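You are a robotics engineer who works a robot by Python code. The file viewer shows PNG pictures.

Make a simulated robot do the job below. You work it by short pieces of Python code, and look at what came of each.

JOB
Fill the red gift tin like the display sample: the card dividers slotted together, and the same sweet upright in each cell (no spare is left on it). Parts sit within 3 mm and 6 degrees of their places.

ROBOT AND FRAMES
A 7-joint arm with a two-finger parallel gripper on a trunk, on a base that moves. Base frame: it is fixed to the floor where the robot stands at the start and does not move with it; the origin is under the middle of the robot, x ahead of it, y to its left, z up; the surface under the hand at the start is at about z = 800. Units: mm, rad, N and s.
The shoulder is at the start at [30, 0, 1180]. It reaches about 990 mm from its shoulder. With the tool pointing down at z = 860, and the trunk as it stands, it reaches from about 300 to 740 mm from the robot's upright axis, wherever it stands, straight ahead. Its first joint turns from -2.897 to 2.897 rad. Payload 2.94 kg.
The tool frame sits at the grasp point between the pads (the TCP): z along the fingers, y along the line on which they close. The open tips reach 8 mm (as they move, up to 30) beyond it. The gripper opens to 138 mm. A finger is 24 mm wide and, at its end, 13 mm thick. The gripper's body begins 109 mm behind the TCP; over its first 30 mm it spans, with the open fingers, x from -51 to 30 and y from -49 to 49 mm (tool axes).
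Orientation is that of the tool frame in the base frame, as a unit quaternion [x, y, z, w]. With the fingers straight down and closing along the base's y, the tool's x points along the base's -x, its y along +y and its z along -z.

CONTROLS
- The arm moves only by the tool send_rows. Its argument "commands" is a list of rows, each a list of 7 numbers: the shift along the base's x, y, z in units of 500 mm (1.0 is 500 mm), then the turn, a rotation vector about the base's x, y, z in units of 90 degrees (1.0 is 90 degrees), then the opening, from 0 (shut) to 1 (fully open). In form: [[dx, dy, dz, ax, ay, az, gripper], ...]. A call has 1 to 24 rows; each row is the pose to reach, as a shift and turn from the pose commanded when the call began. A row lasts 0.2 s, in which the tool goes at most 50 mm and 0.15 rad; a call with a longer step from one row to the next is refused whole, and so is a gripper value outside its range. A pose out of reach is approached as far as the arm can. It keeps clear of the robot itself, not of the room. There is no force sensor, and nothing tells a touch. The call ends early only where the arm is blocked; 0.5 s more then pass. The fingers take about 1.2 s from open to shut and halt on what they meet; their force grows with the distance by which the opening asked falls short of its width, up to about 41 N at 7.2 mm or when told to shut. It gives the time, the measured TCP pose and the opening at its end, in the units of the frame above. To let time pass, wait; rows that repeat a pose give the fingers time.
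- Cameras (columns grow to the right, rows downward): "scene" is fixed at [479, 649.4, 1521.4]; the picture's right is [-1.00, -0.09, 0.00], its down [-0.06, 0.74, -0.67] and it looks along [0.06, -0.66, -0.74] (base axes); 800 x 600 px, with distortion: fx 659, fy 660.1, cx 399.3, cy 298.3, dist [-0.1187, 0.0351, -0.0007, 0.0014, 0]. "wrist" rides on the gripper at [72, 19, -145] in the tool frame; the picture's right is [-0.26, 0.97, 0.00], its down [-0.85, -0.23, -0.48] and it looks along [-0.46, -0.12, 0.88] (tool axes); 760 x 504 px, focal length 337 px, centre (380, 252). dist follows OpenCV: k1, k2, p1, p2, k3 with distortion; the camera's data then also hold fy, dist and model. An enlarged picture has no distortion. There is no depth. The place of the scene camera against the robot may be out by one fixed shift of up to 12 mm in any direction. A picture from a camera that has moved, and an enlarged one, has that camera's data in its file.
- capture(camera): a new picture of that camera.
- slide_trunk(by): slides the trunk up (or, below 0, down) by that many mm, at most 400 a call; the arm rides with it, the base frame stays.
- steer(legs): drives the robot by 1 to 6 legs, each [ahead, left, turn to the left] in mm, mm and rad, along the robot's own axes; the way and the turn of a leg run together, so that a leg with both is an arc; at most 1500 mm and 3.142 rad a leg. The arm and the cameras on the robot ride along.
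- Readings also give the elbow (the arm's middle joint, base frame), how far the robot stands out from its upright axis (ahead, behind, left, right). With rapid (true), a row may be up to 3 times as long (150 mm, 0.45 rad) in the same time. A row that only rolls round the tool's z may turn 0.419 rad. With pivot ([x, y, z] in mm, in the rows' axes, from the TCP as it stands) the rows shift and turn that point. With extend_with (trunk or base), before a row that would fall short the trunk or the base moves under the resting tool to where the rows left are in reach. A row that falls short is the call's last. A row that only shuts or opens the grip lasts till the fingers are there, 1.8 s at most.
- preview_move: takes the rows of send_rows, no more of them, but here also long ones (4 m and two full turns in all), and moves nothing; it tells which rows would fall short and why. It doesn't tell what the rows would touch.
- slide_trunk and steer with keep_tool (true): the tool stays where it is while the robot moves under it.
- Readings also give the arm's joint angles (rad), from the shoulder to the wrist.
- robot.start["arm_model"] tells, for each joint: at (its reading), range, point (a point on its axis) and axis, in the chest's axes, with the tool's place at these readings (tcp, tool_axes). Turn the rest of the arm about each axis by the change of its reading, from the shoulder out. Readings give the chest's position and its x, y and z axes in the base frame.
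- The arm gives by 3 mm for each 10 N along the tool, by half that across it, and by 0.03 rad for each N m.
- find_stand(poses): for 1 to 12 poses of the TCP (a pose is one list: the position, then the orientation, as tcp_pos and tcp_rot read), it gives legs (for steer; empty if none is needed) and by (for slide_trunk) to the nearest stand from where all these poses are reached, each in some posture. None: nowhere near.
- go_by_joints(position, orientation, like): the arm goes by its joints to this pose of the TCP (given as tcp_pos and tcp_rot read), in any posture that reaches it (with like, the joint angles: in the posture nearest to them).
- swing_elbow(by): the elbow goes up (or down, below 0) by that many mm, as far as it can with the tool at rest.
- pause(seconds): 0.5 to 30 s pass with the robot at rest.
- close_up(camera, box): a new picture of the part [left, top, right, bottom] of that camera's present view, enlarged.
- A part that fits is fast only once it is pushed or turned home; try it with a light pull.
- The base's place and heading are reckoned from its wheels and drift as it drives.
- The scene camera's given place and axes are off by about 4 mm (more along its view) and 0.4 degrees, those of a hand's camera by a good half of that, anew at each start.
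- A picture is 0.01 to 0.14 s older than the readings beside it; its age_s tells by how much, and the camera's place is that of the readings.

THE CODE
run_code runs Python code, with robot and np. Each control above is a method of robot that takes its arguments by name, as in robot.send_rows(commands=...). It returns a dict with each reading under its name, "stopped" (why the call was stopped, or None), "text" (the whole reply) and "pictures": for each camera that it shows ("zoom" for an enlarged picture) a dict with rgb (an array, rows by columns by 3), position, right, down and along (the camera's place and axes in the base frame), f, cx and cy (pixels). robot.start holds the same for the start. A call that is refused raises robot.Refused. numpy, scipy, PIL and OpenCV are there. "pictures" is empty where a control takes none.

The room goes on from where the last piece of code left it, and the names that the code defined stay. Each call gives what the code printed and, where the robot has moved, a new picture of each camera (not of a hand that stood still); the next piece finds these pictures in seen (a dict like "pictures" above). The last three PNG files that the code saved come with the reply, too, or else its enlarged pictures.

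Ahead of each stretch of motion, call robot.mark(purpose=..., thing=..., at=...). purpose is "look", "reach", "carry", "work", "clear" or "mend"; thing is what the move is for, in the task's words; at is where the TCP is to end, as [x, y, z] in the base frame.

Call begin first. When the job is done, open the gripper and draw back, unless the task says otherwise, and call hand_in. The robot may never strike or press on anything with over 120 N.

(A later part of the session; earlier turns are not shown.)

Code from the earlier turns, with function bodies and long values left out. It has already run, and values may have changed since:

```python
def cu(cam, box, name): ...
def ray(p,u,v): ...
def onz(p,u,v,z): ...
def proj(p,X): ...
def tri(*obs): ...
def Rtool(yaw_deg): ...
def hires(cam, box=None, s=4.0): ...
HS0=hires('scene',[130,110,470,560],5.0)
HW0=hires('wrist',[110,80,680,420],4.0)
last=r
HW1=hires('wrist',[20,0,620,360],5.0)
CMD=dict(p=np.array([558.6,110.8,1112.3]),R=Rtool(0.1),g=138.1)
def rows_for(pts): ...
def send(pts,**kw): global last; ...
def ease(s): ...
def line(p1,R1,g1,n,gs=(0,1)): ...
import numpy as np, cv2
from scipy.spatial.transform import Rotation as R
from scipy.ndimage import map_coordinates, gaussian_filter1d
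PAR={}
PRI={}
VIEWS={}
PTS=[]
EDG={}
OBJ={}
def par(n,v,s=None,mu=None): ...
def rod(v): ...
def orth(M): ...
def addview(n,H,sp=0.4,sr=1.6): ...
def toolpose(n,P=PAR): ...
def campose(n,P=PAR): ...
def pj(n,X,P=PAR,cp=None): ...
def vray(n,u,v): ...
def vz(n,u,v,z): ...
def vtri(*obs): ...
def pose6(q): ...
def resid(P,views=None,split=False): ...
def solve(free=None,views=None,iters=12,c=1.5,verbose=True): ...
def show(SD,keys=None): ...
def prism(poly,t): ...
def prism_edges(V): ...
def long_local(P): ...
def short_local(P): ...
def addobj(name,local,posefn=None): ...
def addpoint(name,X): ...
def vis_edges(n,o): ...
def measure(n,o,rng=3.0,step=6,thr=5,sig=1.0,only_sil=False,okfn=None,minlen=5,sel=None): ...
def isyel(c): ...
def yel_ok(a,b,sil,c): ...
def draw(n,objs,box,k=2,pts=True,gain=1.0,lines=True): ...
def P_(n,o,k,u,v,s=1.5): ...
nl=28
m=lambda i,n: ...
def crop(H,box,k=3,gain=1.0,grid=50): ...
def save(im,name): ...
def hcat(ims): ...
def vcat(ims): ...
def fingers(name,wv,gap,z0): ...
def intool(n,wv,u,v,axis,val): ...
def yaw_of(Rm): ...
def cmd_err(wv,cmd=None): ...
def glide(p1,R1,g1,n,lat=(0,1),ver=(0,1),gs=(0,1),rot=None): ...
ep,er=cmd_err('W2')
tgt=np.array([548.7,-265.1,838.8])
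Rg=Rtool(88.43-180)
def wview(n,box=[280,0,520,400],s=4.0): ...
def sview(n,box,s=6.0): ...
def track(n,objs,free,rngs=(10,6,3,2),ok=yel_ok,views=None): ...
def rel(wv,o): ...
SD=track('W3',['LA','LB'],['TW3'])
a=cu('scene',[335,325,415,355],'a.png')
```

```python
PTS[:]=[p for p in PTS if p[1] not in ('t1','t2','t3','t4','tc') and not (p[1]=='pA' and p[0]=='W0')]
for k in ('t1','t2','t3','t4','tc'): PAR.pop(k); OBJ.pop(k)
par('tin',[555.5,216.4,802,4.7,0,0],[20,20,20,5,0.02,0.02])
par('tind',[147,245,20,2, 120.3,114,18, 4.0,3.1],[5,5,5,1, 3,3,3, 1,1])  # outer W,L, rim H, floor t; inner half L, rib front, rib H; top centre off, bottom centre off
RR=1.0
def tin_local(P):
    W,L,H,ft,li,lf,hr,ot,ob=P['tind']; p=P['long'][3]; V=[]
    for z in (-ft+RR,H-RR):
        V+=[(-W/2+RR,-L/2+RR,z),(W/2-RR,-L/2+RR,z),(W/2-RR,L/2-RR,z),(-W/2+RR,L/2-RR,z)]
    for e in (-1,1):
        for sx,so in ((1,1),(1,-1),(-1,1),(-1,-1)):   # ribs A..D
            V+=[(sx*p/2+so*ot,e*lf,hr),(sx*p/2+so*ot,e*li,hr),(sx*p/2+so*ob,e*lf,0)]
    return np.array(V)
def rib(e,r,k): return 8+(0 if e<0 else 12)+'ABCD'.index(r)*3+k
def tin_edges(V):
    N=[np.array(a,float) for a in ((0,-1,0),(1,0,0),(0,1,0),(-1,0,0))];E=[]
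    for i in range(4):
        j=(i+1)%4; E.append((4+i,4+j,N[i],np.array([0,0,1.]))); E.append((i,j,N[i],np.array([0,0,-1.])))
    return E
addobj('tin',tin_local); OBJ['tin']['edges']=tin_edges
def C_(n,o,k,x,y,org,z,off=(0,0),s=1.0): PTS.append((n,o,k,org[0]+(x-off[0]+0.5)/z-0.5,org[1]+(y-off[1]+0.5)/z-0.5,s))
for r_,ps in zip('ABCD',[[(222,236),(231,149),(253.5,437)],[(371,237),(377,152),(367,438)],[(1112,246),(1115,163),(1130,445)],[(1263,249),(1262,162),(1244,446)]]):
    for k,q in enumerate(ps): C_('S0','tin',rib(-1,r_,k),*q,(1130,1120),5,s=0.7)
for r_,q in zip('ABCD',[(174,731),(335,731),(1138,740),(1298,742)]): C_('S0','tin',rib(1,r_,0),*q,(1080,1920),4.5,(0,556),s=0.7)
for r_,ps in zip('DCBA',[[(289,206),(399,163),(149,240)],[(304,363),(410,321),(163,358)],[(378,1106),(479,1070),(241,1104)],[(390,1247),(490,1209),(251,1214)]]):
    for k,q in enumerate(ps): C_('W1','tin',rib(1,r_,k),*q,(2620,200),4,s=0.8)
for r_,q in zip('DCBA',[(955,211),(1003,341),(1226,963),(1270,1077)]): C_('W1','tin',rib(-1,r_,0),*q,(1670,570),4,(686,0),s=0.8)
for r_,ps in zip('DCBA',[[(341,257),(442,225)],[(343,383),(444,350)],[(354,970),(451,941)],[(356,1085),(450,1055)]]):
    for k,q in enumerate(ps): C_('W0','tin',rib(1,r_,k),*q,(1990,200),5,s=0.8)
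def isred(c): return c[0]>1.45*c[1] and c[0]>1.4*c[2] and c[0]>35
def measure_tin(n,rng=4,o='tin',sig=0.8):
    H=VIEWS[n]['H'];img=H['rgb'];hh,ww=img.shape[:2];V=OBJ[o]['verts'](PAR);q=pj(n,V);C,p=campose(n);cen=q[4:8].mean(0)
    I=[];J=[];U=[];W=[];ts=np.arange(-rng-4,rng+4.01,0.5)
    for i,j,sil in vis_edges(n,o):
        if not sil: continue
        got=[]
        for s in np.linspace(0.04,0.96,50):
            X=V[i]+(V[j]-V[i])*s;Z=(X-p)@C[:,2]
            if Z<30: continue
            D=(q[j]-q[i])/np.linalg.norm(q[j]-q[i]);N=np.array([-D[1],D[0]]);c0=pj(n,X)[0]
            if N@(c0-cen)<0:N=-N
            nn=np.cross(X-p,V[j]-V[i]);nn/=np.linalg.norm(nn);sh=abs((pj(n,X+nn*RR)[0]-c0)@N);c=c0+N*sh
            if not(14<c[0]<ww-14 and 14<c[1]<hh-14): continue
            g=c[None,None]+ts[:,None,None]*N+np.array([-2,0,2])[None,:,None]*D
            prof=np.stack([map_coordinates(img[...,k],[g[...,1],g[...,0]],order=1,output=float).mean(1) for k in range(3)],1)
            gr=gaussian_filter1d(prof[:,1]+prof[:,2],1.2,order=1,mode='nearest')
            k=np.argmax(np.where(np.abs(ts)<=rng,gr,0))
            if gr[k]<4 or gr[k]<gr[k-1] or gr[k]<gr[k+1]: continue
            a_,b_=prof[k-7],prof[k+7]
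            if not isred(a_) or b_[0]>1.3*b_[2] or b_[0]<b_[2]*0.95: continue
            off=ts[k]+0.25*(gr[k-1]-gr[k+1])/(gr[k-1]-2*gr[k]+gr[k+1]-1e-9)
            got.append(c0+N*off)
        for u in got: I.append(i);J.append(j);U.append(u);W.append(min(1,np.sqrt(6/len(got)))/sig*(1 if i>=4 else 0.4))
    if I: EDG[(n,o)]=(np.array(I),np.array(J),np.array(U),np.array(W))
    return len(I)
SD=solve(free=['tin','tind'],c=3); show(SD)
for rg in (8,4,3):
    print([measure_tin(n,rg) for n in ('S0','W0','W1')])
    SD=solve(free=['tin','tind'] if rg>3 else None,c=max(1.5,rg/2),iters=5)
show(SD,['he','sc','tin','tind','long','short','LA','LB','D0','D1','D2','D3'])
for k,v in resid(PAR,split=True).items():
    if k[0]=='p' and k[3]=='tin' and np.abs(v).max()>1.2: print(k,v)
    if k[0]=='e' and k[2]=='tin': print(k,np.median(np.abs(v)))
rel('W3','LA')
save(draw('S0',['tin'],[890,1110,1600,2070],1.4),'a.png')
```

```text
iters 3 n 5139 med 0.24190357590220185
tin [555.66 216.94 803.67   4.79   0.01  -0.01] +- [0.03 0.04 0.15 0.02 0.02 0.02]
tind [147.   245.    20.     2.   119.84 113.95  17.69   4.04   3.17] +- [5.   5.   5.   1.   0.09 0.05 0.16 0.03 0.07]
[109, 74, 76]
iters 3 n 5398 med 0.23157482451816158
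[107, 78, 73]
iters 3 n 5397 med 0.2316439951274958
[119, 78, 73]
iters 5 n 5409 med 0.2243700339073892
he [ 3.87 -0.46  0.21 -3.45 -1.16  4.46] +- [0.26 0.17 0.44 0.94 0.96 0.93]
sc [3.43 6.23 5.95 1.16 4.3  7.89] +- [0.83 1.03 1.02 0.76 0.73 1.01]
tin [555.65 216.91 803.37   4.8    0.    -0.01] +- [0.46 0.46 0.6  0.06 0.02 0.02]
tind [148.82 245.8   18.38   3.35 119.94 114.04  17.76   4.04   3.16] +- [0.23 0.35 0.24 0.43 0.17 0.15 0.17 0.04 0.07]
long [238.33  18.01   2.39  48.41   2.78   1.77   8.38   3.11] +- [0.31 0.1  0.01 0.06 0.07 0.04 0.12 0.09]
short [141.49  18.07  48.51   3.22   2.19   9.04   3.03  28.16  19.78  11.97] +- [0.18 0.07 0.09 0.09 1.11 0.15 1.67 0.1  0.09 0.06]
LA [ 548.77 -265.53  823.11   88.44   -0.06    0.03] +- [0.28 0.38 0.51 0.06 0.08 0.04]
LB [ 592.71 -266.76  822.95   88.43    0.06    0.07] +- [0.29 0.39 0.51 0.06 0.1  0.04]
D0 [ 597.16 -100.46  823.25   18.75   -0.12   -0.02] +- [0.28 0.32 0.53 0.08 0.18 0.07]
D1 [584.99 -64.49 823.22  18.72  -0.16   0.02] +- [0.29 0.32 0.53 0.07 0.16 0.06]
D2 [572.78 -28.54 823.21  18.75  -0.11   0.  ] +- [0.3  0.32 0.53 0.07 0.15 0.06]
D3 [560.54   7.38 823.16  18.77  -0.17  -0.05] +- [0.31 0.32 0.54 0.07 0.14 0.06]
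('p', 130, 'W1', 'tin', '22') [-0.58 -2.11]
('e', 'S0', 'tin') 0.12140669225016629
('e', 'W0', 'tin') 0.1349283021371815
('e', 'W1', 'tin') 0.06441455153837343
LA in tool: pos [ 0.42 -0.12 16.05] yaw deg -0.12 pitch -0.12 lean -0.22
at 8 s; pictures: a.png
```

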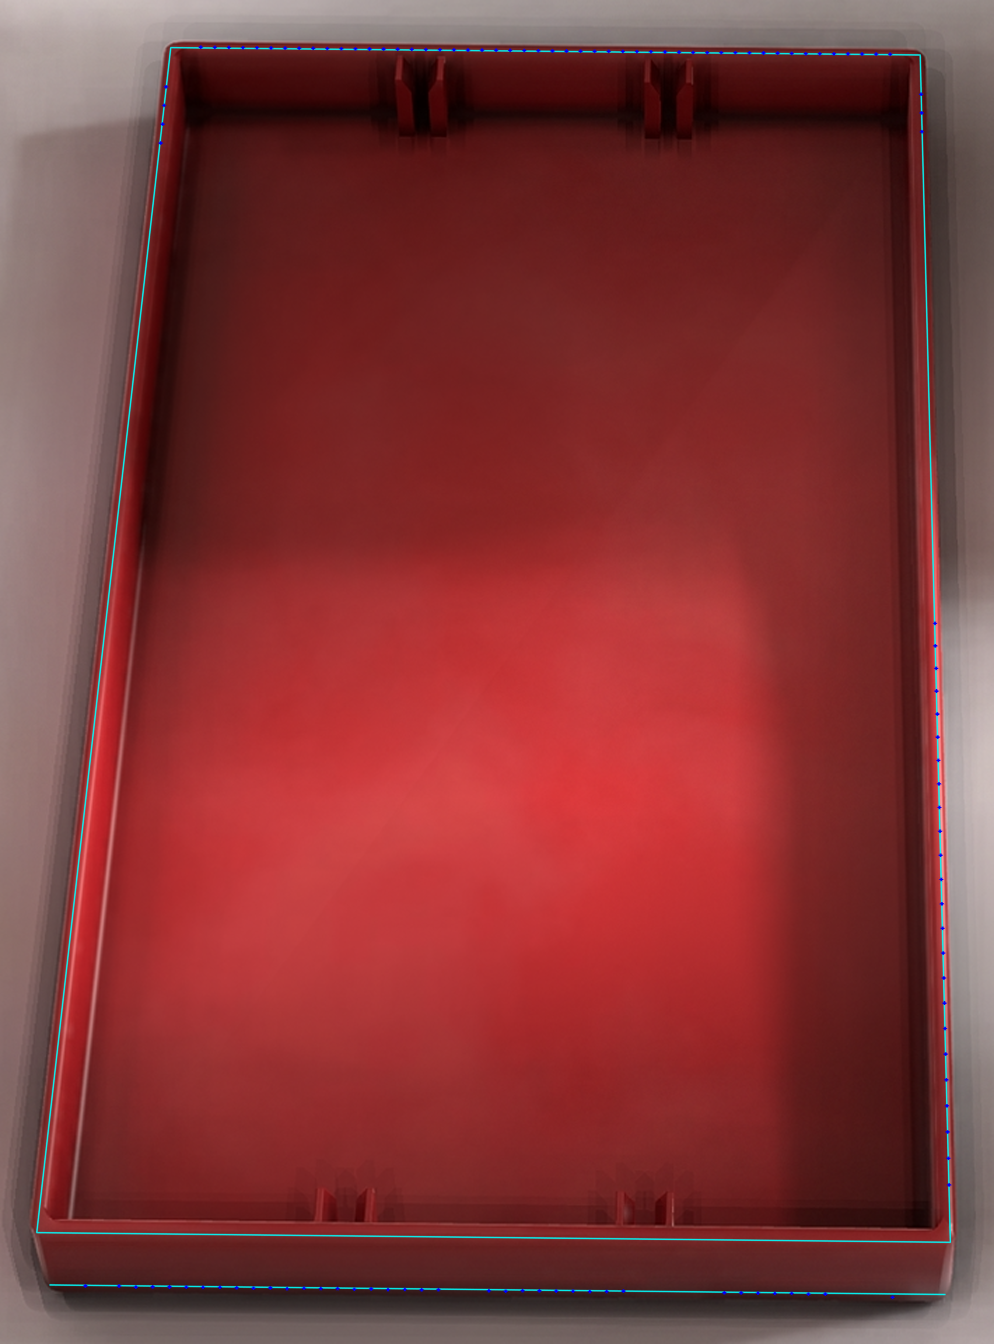

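```python
def tinpt(x,y,z=0):
    Rm,t=pose6(PAR['tin']); return Rm@np.array([x,y,z])+t
def arc(p1,R1,g1,ztop,n,up=0.3,lat=(0.15,0.9),dn=0.72,gs=(0,1),rot=None,g0=None):
    p0,R0=CMD['p'],CMD['R']; g0=CMD['g'] if g0 is None else g0; p1=np.array(p1,float); rv=(R1*R0.inv()).as_rotvec(); out=[]
    ph=lambda s,w: float(np.clip((s-w[0])/(w[1]-w[0]),0,1))
    for i in range(1,n+1):
        s=i/n; a=ease(ph(s,lat)); c=ease(ph(s,rot or lat))
        z=p0[2]+(ztop-p0[2])*ease(ph(s,(0,up)))+(p1[2]-ztop)*ease(ph(s,(dn,1)))
        p=p0+(p1-p0)*a; p[2]=z
        out.append((p,R.from_rotvec(rv*c)*R0,g0+(g1-g0)*ph(s,gs)))
    return out
def grip(g): return [(CMD['p'].copy(),CMD['R'],g)]
Pp=PAR['long'][3]
place=tinpt(-Pp/2,0,18); yawT=PAR['tin'][3]
Rp=Rtool(yawT-90+0.1)
tcp=place-Rp.apply([0.42,-0.05,16.05])+[0,0,24]
pts=grip(0)+arc(tcp,Rp,0,892,21,up=0.25,lat=(0.14,0.9),dn=0.76,g0=0)
print(tcp, max(np.linalg.norm(a[0]-b[0]) for a,b in zip(pts,pts[1:])))
print(robot.preview_move(commands=rows_for(pts))['text'])
robot.mark(purpose='reach',thing='long card divider',at=[float(a) for a in CMD['p']])
r=send(grip(0))
robot.mark(purpose='carry',thing='long card divider',at=[float(a) for a in tcp-[0,0,24]])
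r=send(pts[1:])
```

```text
[531.61 214.47 861.42] 44.958149749433204
every row is in reach
t 9.0 n 1 stopped None tcp [548.9, -266.5, 838.6] err [ 0.07 -0.97 -0.3 ] rot err mrad [-2.6   1.3  -1.36] gap 2.6
t 13.5 n 21 stopped None tcp [530.8, 214.7, 861.5] err [-0.81  0.23  0.08] rot err mrad [ 5.53  3.07 -4.92] gap 2.6
at 14 s; pictures: scene, wrist
```

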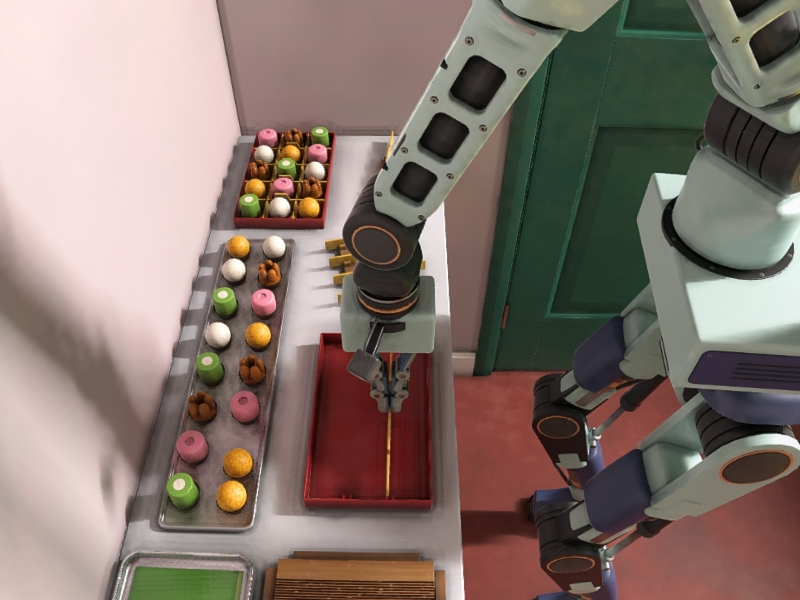

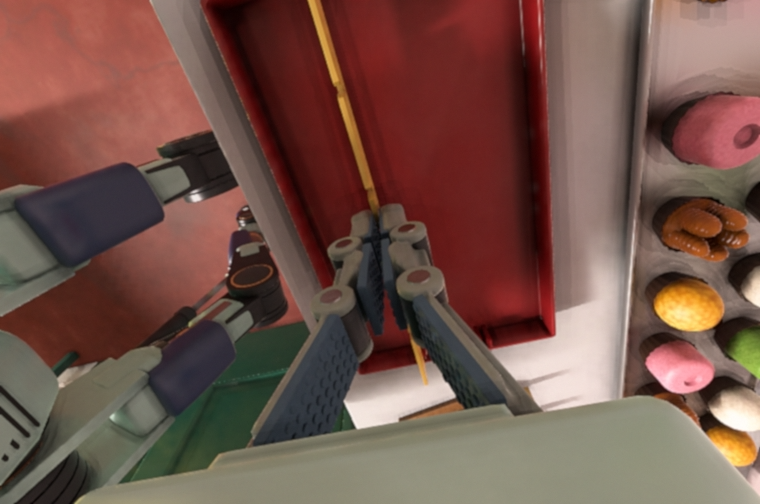

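```python
HW4=wview('W4',[180,0,760,420],4.0); HS4=sview('S4',[298,325,438,515],6.0)
def held(name,wv,local,q0):
    par(name,q0,[3,1,3,2,2,2])
    def posefn(P):
        Rt,pt=toolpose(wv,P); Ro,po=pose6(P[name]); F=np.diag([1.,-1,-1])
        return Rt@F@Ro, pt+Rt@po
    addobj(name,local,posefn)
held('hA','W4',long_local,[0.42,0,16.05,0,0,0])
for rg in (10,5,3):
    print(measure_tin('W4',rg),measure_tin('S4',3),measure('W4','hA',rg,okfn=yel_ok,sig=0.6,only_sil=rg>3),measure('S4','hA',rg,okfn=yel_ok,sig=0.6,only_sil=rg>3))
    SD=solve(free=['TW4','hA'],views=['W4','S4'],c=max(1.5,rg/1.5),iters=5)
show(SD)
save(draw('W4',['tin','hA'],[0,0,2320,1680],0.85,gain=1.3),'a.png')
save(draw('S4',['tin','hA'],[0,500,860,1200],1.5,gain=1.3),'b.png')
```

```text
32 52 312 71
iters 5 n 467 med 0.501822273718423
32 52 307 100
iters 5 n 491 med 0.21003761796803233
30 52 409 82
iters 5 n 573 med 0.17023461686886013
TW4 [-0.94 -0.36 -0.02  1.05  1.32 -4.12] +- [0.08 0.31 0.3  1.43 1.15 0.6 ]
hA [-0.01  0.84  7.4  -0.61  0.37 -4.27] +- [0.03 0.05 0.46 0.03 0.09 0.2 ]
at 14 s; pictures: a.png, b.png
```

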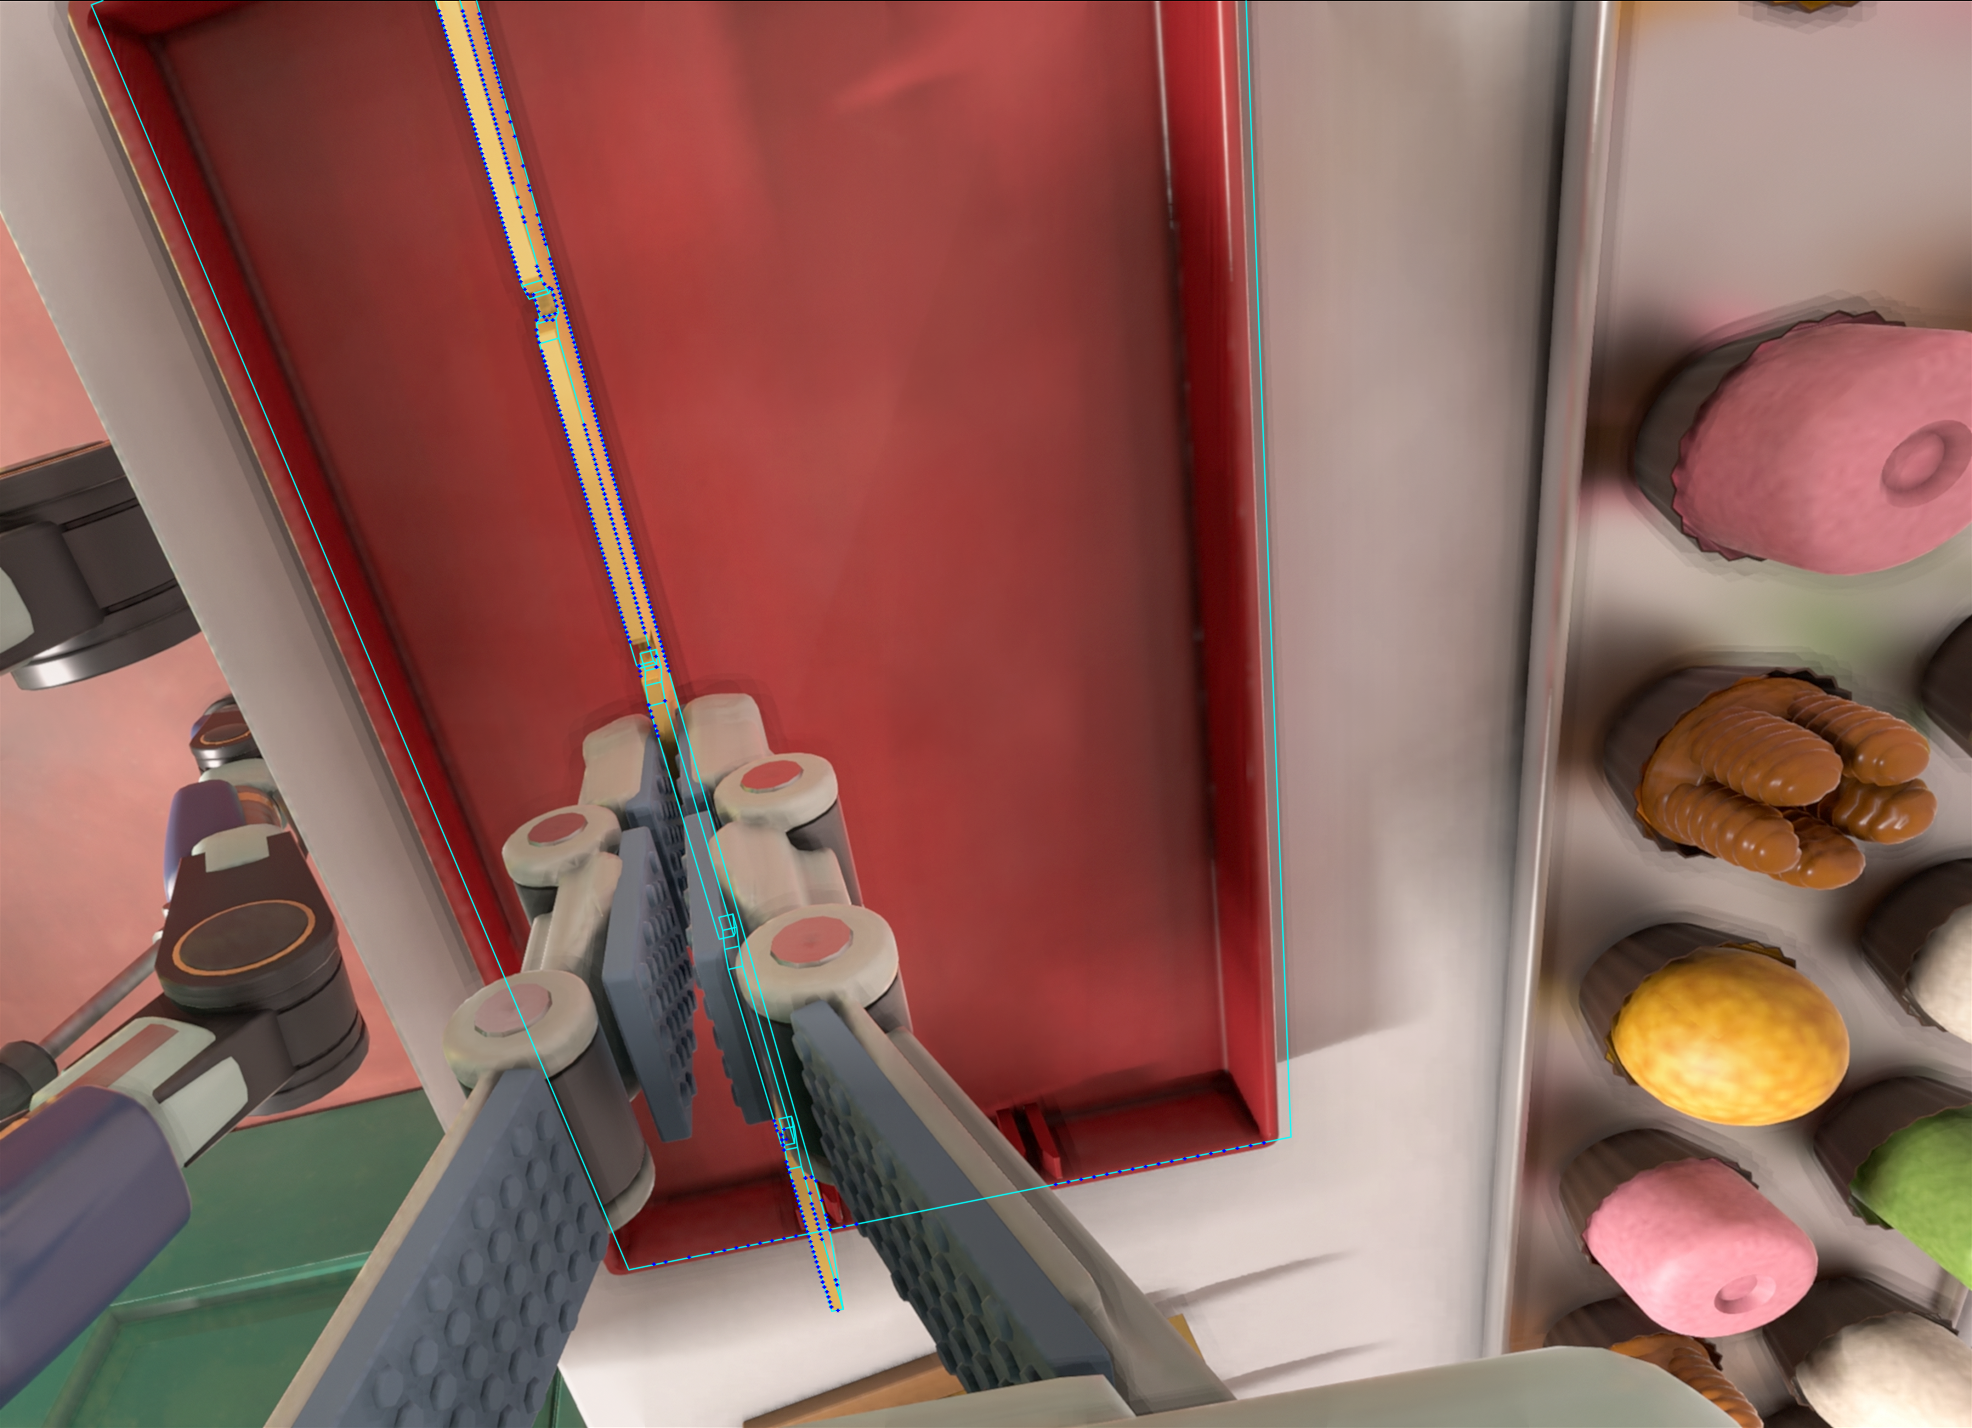

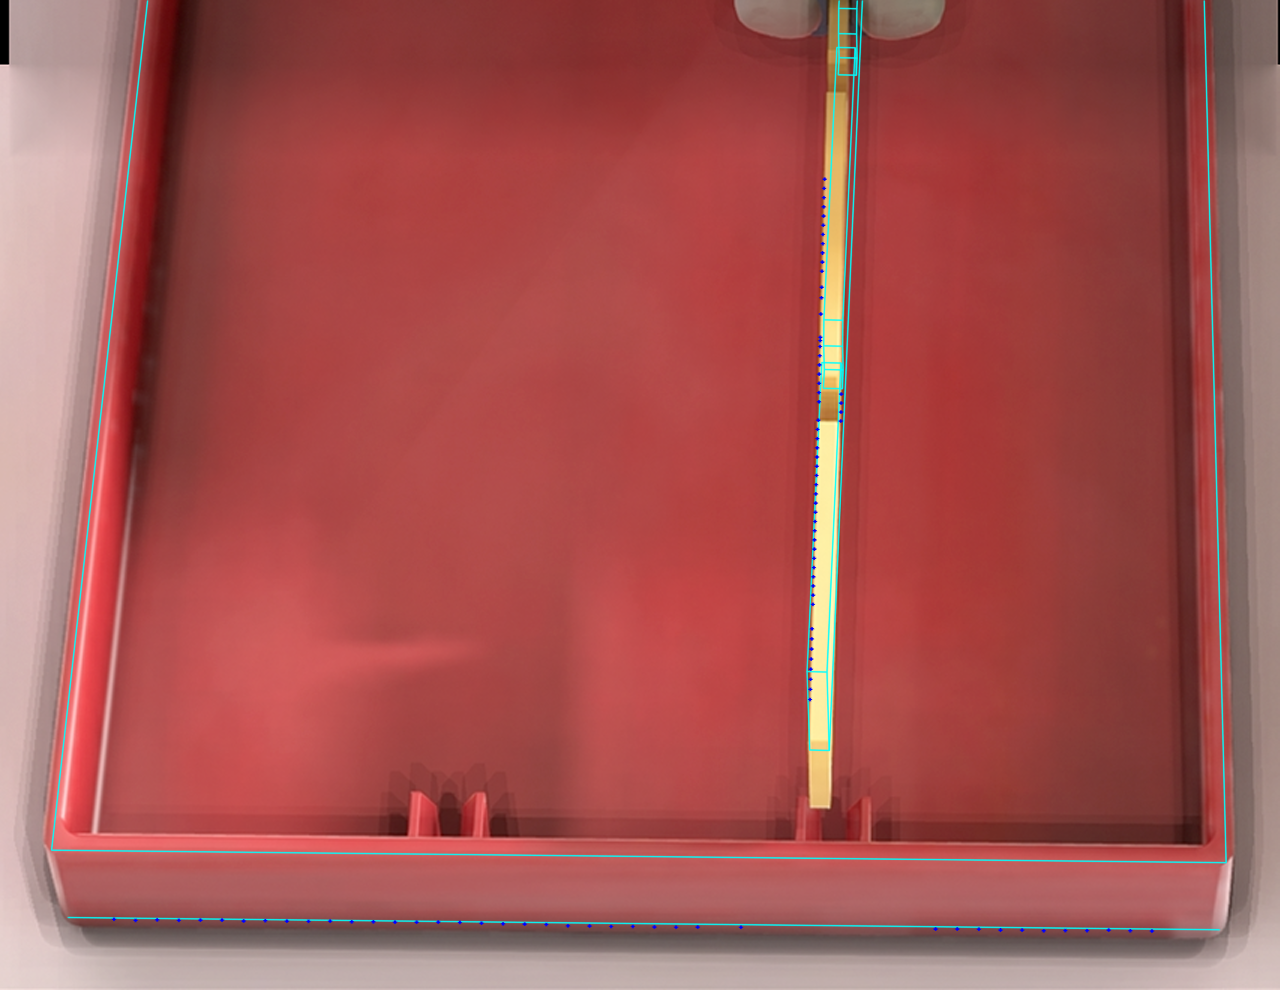

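```python
def measure_tin(n,rng=4,o='tin',sig=0.8):
    H=VIEWS[n]['H'];img=H['rgb'];hh,ww=img.shape[:2];V=OBJ[o]['verts'](PAR);q=pj(n,V);C,p=campose(n)
    I=[];J=[];U=[];W=[];ts=np.arange(-rng-5,rng+5.01,0.5);cen3=V[:8].mean(0)
    for i,j,sil in vis_edges(n,o):
        if not sil: continue
        got=[]
        for s in np.linspace(0.04,0.96,50):
            X=V[i]+(V[j]-V[i])*s;Z=(X-p)@C[:,2]
            if Z<30: continue
            c0=pj(n,X)[0];D=pj(n,X+(V[j]-V[i])*0.01)[0]-c0;D/=np.linalg.norm(D);N=np.array([-D[1],D[0]])
            nn=np.cross(X-p,V[j]-V[i]);nn/=np.linalg.norm(nn)
            if nn@(X-cen3)<0: nn=-nn
            sh=(pj(n,X+nn*RR)[0]-c0)@N
            if sh<0:N=-N;sh=-sh
            c=c0+N*sh
            if not(10+rng<c[0]<ww-10-rng and 10+rng<c[1]<hh-10-rng): continue
            g=c[None,None]+ts[:,None,None]*N+np.array([-2,0,2])[None,:,None]*D
            prof=np.stack([map_coordinates(img[...,k],[g[...,1],g[...,0]],order=1,output=float).mean(1) for k in range(3)],1)
            gr=gaussian_filter1d(prof[:,1]+prof[:,2]-0.7*prof[:,0],1.2,order=1,mode='nearest')
            k=np.argmax(np.where(np.abs(ts)<=rng,gr,-99))
            if gr[k]<2.5 or gr[k]<gr[k-1] or gr[k]<gr[k+1] or abs(ts[k])>rng: continue
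            a_,b_=prof[k-8],prof[k+8]
            if not isred(a_) or b_[0]>1.42*b_[2] or b_[0]<b_[2]*1.0 or b_[1]>b_[0]*0.99 or b_[1]>b_[2]*1.1: continue
            off=ts[k]+0.25*(gr[k-1]-gr[k+1])/(gr[k-1]-2*gr[k]+gr[k+1]-1e-9)
            got.append(c0+N*off)
        for u in got: I.append(i);J.append(j);U.append(u);W.append(min(1,np.sqrt(6/len(got)))/sig*(1 if i>=4 else 0.4))
    if I: EDG[(n,o)]=(np.array(I),np.array(J),np.array(U),np.array(W))
    return len(I)
PAR['hA']=np.array([0.42,0,16.05,0,0,0.]); PAR['TW4'][:]=0; PRI['TW4']=(np.zeros(6),np.array([3,3,3,6,6,6.]))
for k in [('W4','hA'),('S4','hA')]: EDG.pop(k,None)
C_('S4','hA',m(2,nl),820,741,(0,500),1.5); C_('S4','hA',m(1,nl),820,807,(0,500),1.5); C_('S4','hA',m(3,nl),828,421,(0,500),1.5); C_('S4','hA',m(9,nl),837,92,(0,500),1.5)
C_('W4','hA',m(27,nl),838,1309,(0,0),0.85,s=2); C_('W4','hA',m(3,nl),531,281,(0,0),0.85,s=2); C_('W4','hA',m(9,nl),639,640,(0,0),0.85,s=2)
for rg in (35,12,5,3,2):
    c=[measure_tin('W4',max(rg,3)),measure_tin('S4',3)]
    if rg<12: c+=[measure('W4','hA',rg,okfn=yel_ok,sig=0.6,only_sil=rg>3),measure('S4','hA',rg,okfn=yel_ok,sig=0.6,only_sil=rg>3)]
    SD=solve(free=['TW4','hA'],views=['W4','S4'],c=max(1.5,rg/1.5),iters=5); print(c)
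show(SD)
for k,v in resid(PAR,views=['W4','S4'],split=True).items(): print(k,v if k[0]=='p' else np.median(np.abs(v)))
save(draw('W4',['tin','hA'],[0,0,1700,1680],0.85,gain=1.3),'a.png')
save(draw('S4',['tin','hA'],[0,500,860,1200],1.5,gain=1.3),'b.png')
```

```text
iters 3 n 197 med 0.13996287647705685
[42, 141]
iters 2 n 199 med 0.14061255280277193
[44, 141]
iters 4 n 614 med 0.07016840331285208
[44, 141, 311, 104]
iters 3 n 760 med 0.14155363217410624
[43, 141, 453, 109]
iters 4 n 770 med 0.10658682759517077
[47, 141, 458, 110]
TW4 [ 1.88 -0.36 -0.19  0.9  -1.09  1.77] +- [0.05 0.22 0.33 0.98 1.54 0.37]
hA [ 0.3  -0.21 15.9  -0.09 -0.6  -0.06] +- [0.03 0.02 0.12 0.01 0.1  0.07]
('p', 143, 'S4', 'hA', '[2, 30]') [-1.2  -0.13]
('p', 144, 'S4', 'hA', '[1, 29]') [-1.2  -0.18]
('p', 145, 'S4', 'hA', '[3, 31]') [-0.78 -0.18]
('p', 146, 'S4', 'hA', '[9, 37]') [-0.87 -0.19]
('p', 147, 'W4', 'hA', '[27, 55]') [-0.42  1.06]
('p', 148, 'W4', 'hA', '[3, 31]') [-1.02 -1.7 ]
('p', 149, 'W4', 'hA', '[9, 37]') [-1.24 -0.63]
('e', 'W4', 'tin') 0.1098907533603179
('e', 'S4', 'tin') 0.1711706466692877
('e', 'W4', 'hA') 0.101187302991661
('e', 'S4', 'hA') 0.05051282031177526
at 14 s; pictures: a.png, b.png
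```

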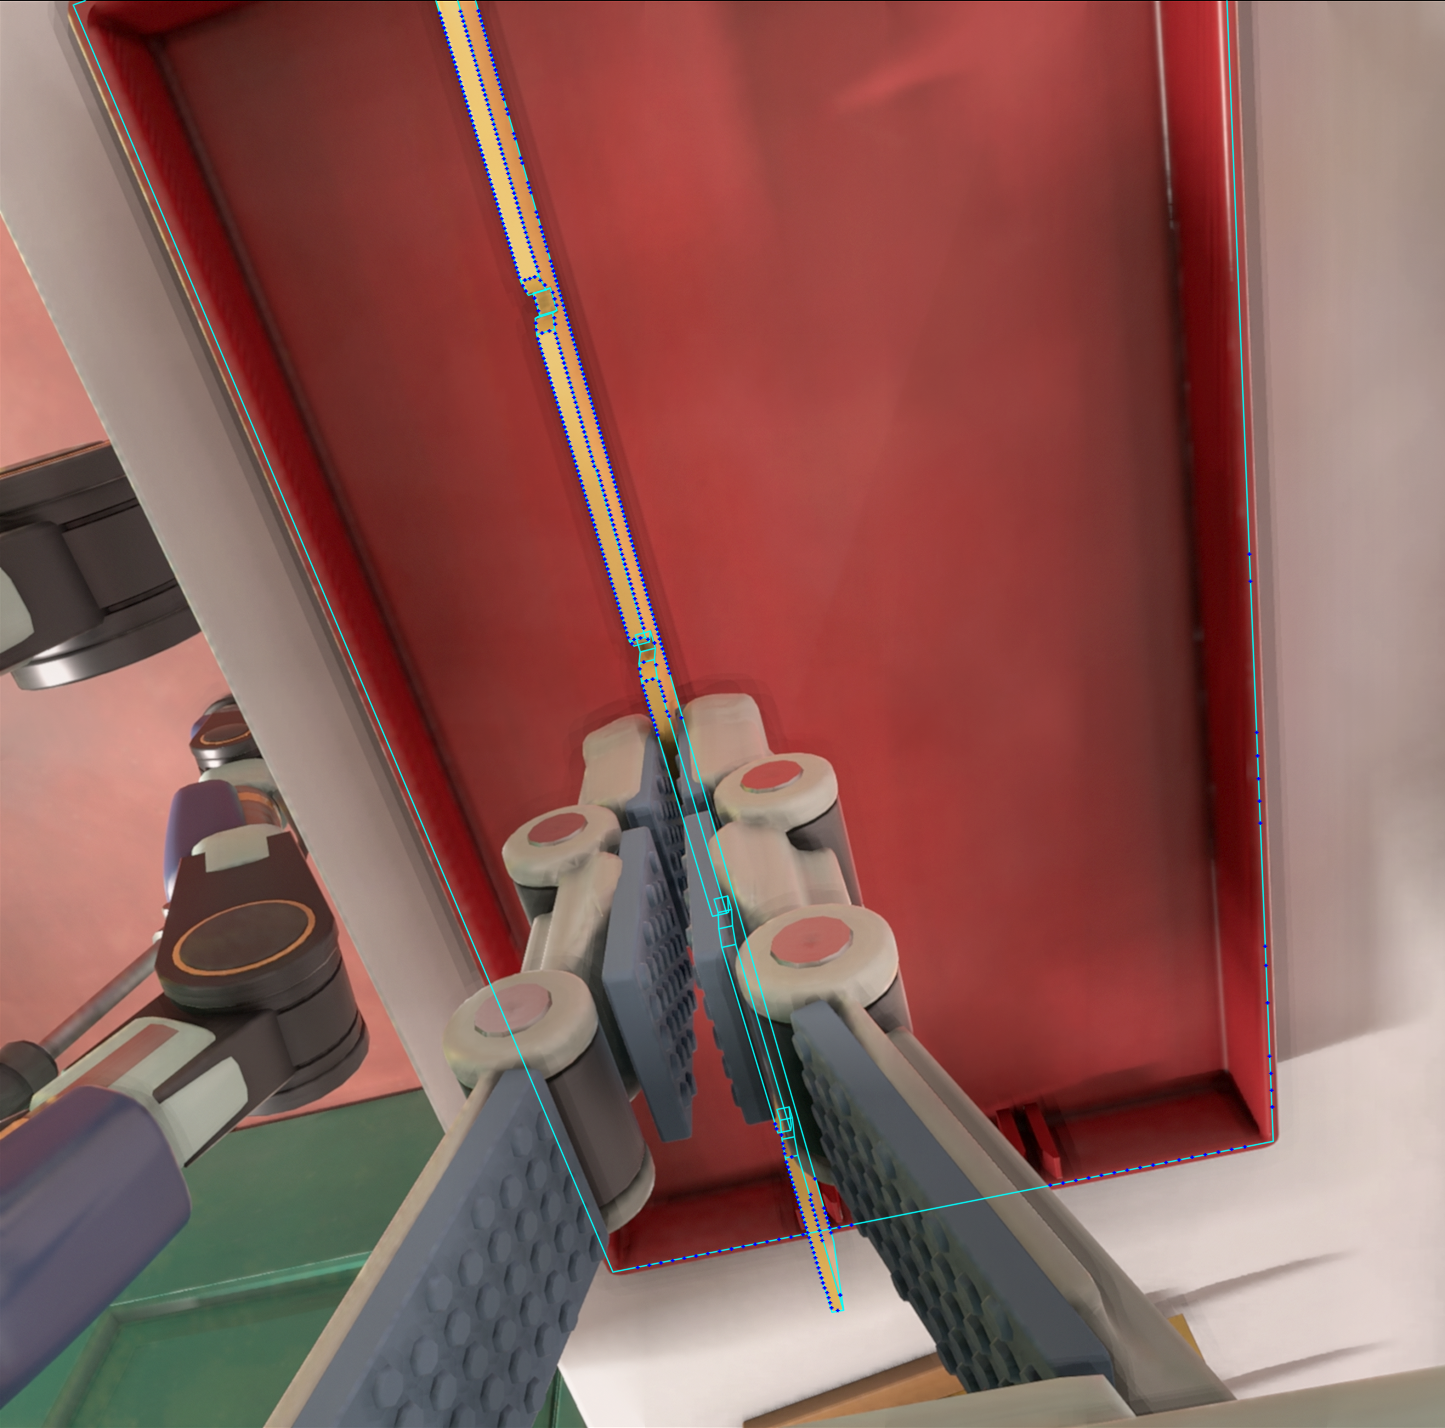

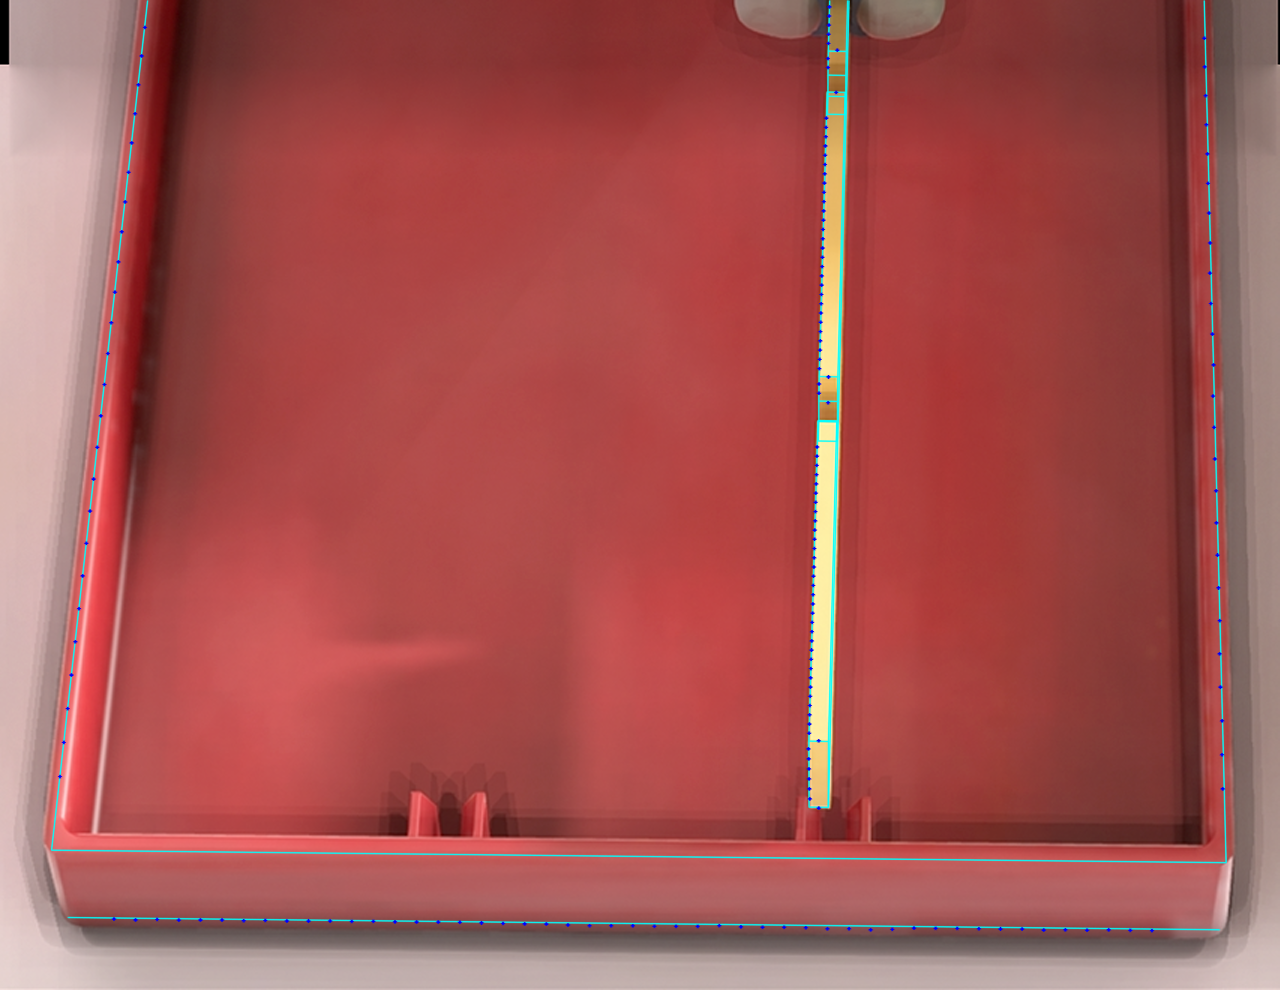

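```python
PRI['TW4']=(np.zeros(6),np.array([.4,.4,.4,1.6,1.6,1.6]))
for n in ('S0','W0','W1'): measure_tin(n,3)
SD=solve(iters=6)
show(SD,['he','sc','TW1','TW2','TW3','TW4','tin','tind','long','short','hA','LB','D0','D3'])
def intin(o,ideal=None):
    Rm,t=pose6(PAR['tin']); Ro,po=OBJ[o]['pose'](PAR); M=Rm.T@Ro; p=Rm.T@(po-t)
    Vl=OBJ[o]['local'](PAR); L=Vl[:,0].max(); Hh=Vl[:,2].min()
    e=[p+M@np.array([s*L,0,Hh]) for s in (-1,1)]
    print(o,'in tin: top centre',p,'yaw %.2f'%np.degrees(np.arctan2(M[1,0],M[0,0])),'lean %.2f'%np.degrees(np.arcsin(M[2,1])),'bottom ends',e[0],e[1])
intin('hA'); print(cmd_err('W4'))
print('other guide in W4',pj('W4',OBJ['tin']['verts'](PAR)[[rib(-1,'A',0),rib(-1,'B',0),rib(-1,'A',1),rib(-1,'B',1)]]))
im=draw('W4',['hA'],[900,1250,1300,1580],4,gain=1.6,pts=False)
for q in pj('W4',OBJ['tin']['verts'](PAR)[8:20]): cv2.circle(im,tuple(int(a) for a in (q-[900,1250]+0.5)*4),3,(0,255,0),-1)
save(im,'a.png')
```

```text
iters 6 n 6355 med 0.20878455543396512
he [ 3.85 -0.59  0.28 -3.62 -0.58  2.29] +- [0.25 0.16 0.42 0.88 0.87 0.92]
sc [ 1.75  6.48  5.97  1.09  4.85 10.11] +- [0.67 0.71 0.89 0.67 0.66 0.81]
TW1 [-0.51  0.09  0.14  0.65  0.47  1.21] +- [0.29 0.3  0.29 0.93 1.01 0.73]
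TW2 [-0.01 -0.28 -0.16 -1.54 -0.14 -1.  ] +- [0.26 0.27 0.24 1.03 1.04 0.74]
TW3 [-0.28  0.29  0.11  0.98  1.82  0.29] +- [0.27 0.28 0.24 0.97 1.18 0.73]
TW4 [ 0.76 -0.13 -0.12 -0.1  -0.17  1.56] +- [0.3  0.32 0.3  1.04 1.16 0.78]
tin [554.57 217.18 803.2    4.92   0.    -0.  ] +- [0.31 0.35 0.54 0.05 0.02 0.02]
tind [148.71 245.91  18.48   3.55 120.   114.1   17.8    4.04   3.16] +- [0.16 0.27 0.21 0.36 0.14 0.12 0.17 0.04 0.07]
long [238.41  18.07   2.4   48.43   2.83   1.75   8.51   3.21] +- [0.24 0.09 0.01 0.05 0.06 0.03 0.11 0.08]
short [141.57  18.06  48.54   3.21   2.2    9.04   3.08  28.16  19.77  11.97] +- [0.13 0.07 0.09 0.09 1.06 0.15 1.68 0.1  0.09 0.06]
hA [ 0.29 -0.15 16.09  0.04 -0.57 -0.1 ] +- [0.25 0.07 0.43 0.05 0.11 0.08]
LB [ 592.74 -266.65  822.7    88.55    0.05    0.06] +- [0.29 0.36 0.49 0.05 0.09 0.04]
D0 [ 596.84 -100.3   822.96   18.89   -0.07   -0.  ] +- [0.23 0.31 0.49 0.07 0.17 0.07]
D3 [559.95   7.53 822.91  18.9   -0.13  -0.03] +- [0.23 0.29 0.49 0.06 0.14 0.06]
hA in tin: top centre [-23.12  -0.6   42.22] yaw 89.78 lean -0.46 bottom ends [ -23.43 -119.68   23.32] [-22.52 118.73  24.98]
(array([ 0.19, -0.23,  0.09]), array([ 5.07,  2.3 , -4.09]))
other guide in W4 [[1242.24 1362.25]
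 [1197.83 1371.15]
 [1245.96 1385.67]
 [1202.01 1394.37]]
at 14 s; pictures: a.png
```

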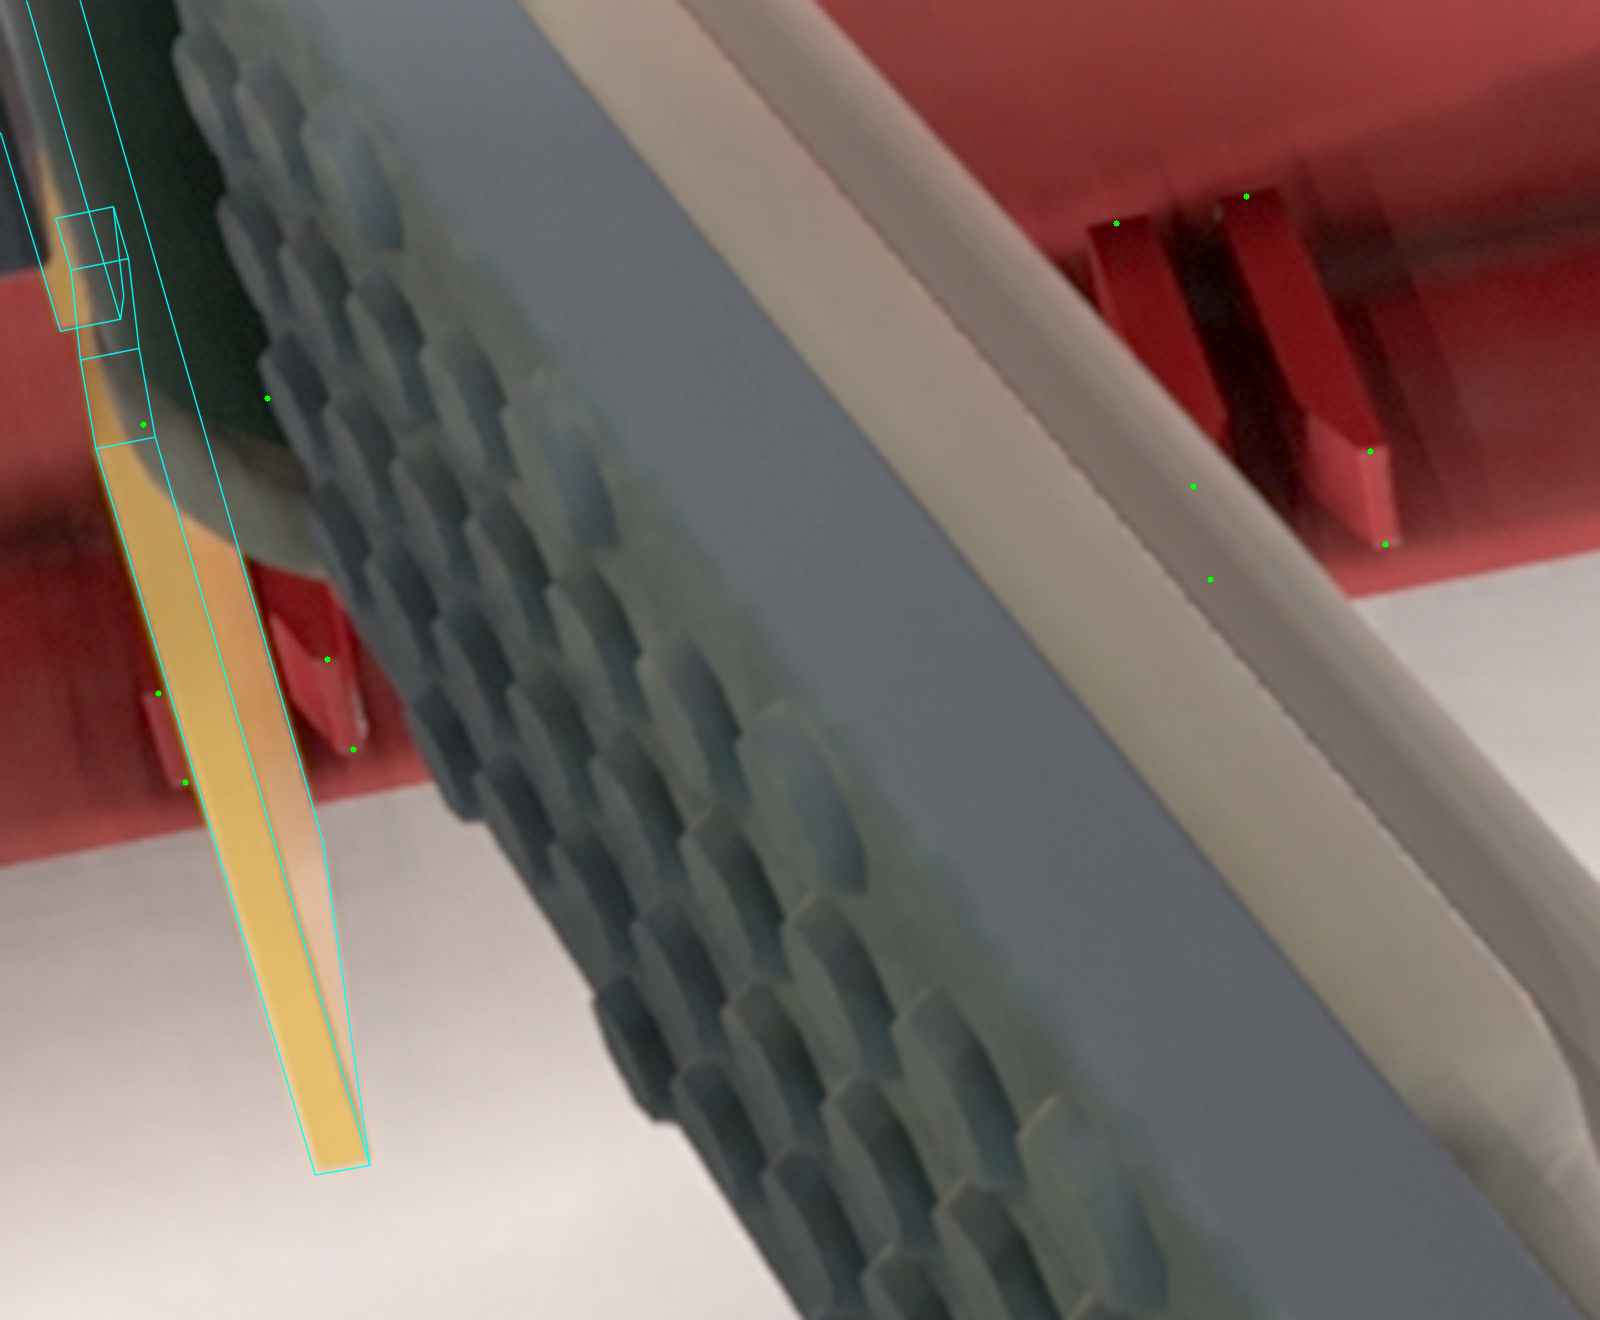

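```python
def goal_cmd(o,wv,ptin,yaw,lean_w=0.3):
    # command that brings object's top centre to ptin (tin frame), level, with this yaw in the tin
    Rm,t=pose6(PAR['tin']); Ro,po=OBJ[o]['pose'](PAR); Rt,pt=toolpose(wv)
    Rg=Rm@rod([0,0,np.radians(yaw)]); rv=R.from_matrix(Rg@Ro.T).as_rotvec(); u=Rg[:,0]
    rv=rv-(1-lean_w)*u*(rv@u); dR=R.from_rotvec(rv)
    mid=po+Ro@np.array([0,0,-15.]); goal=Rm@(np.array(ptin)-[0,0,15.])+t
    pt2=goal+dR.apply(pt-mid); c=VIEWS[wv]['cmd']
    print('shift',pt2-pt,'turn mrad',rv*1000)
    return c['p']+(pt2-pt), dR*c['R']
Pp=PAR['long'][3]
p1,R1=goal_cmd('hA','W4',[-Pp/2,0,18+19.6],90)
r=send(glide(p1,R1,0,3,lat=(0,0.67)))
HW5=wview('W5',[180,0,570,400],4.0); HS5=sview('S5',[298,410,438,515],6.0)
def rehold(new,old,wv,local):
    held(new,wv,local,PAR[old].copy()); PRI[new]=(PAR[old].copy(),np.array([.15,.1,.15,.05,.2,.05]))
def fit_held(wv,sv,h,rngs=(25,10,5,3,2),extra=()):
    PRI['T'+wv]=(np.zeros(6),np.array([1.5,1.5,1,3,3,3.]))
    for rg in rngs:
        c=[measure_tin(wv,max(rg,3))]
        if sv: c+=[measure_tin(sv,3)]
        c+=[measure(wv,h,min(rg,4),okfn=yel_ok,sig=0.6,only_sil=rg>3)]
        if rg<12:
            if sv: c+=[measure(sv,h,rg,okfn=yel_ok,sig=0.6,only_sil=rg>3)]
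            c+=[measure(wv,o,rg,okfn=yel_ok,sig=0.6,only_sil=rg>3) for o in extra]
        SD=solve(free=['T'+wv,h],views=[wv,sv],c=max(1.5,rg/1.5),iters=5,verbose=False)
    print(c); show(SD)
    print({k[1:]:round(float(np.median(np.abs(v))),2) for k,v in resid(PAR,views=[wv,sv],split=True).items() if k[0]=='e'})
    intin(h); print('cmd err',cmd_err(wv,VIEWS[wv]['cmd']))
rehold('hA5','hA','W5',long_local); PAR['TW5']=PAR['TW4'].copy()
fit_held('W5','S5','hA5')
save(draw('W5',['tin','hA5'],[0,0,1700,1680],0.8,gain=1.3),'a.png')
save(draw('S5',['tin','hA5'],[0,0,860,700],1.5,gain=1.3),'b.png')
```

```text
shift [-1.2   0.61 -4.61] turn mrad [-7.1   1.83  3.81]
t 14.4 n 3 stopped None tcp [530.0, 214.3, 858.0] err [-0.42 -0.78  1.2 ] rot err mrad [ 4.28 -1.93  2.57] gap 2.6
[69, 99, 438, 78]
TW5 [ 0.71  0.67 -0.86 -0.24  0.96  0.13] +- [0.05 0.17 0.25 0.73 1.34 0.44]
hA5 [ 0.29 -0.17 16.13  0.03 -0.56 -0.11] +- [0.02 0.02 0.09 0.01 0.09 0.04]
{('W5', 'tin'): 0.05, ('S5', 'tin'): 0.07, ('W5', 'hA5'): 0.06, ('S5', 'hA5'): 0.05}
hA5 in tin: top centre [-24.29  -0.23  37.88] yaw 90.29 lean -0.52 bottom ends [ -23.53 -119.47   20.03] [-24.72 118.94  19.61]
cmd err (array([ 0.17, -0.43,  0.41]), array([ 3.45, -1.37,  1.01]))
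at 14 s; pictures: scene, wrist, a.png, b.png
```

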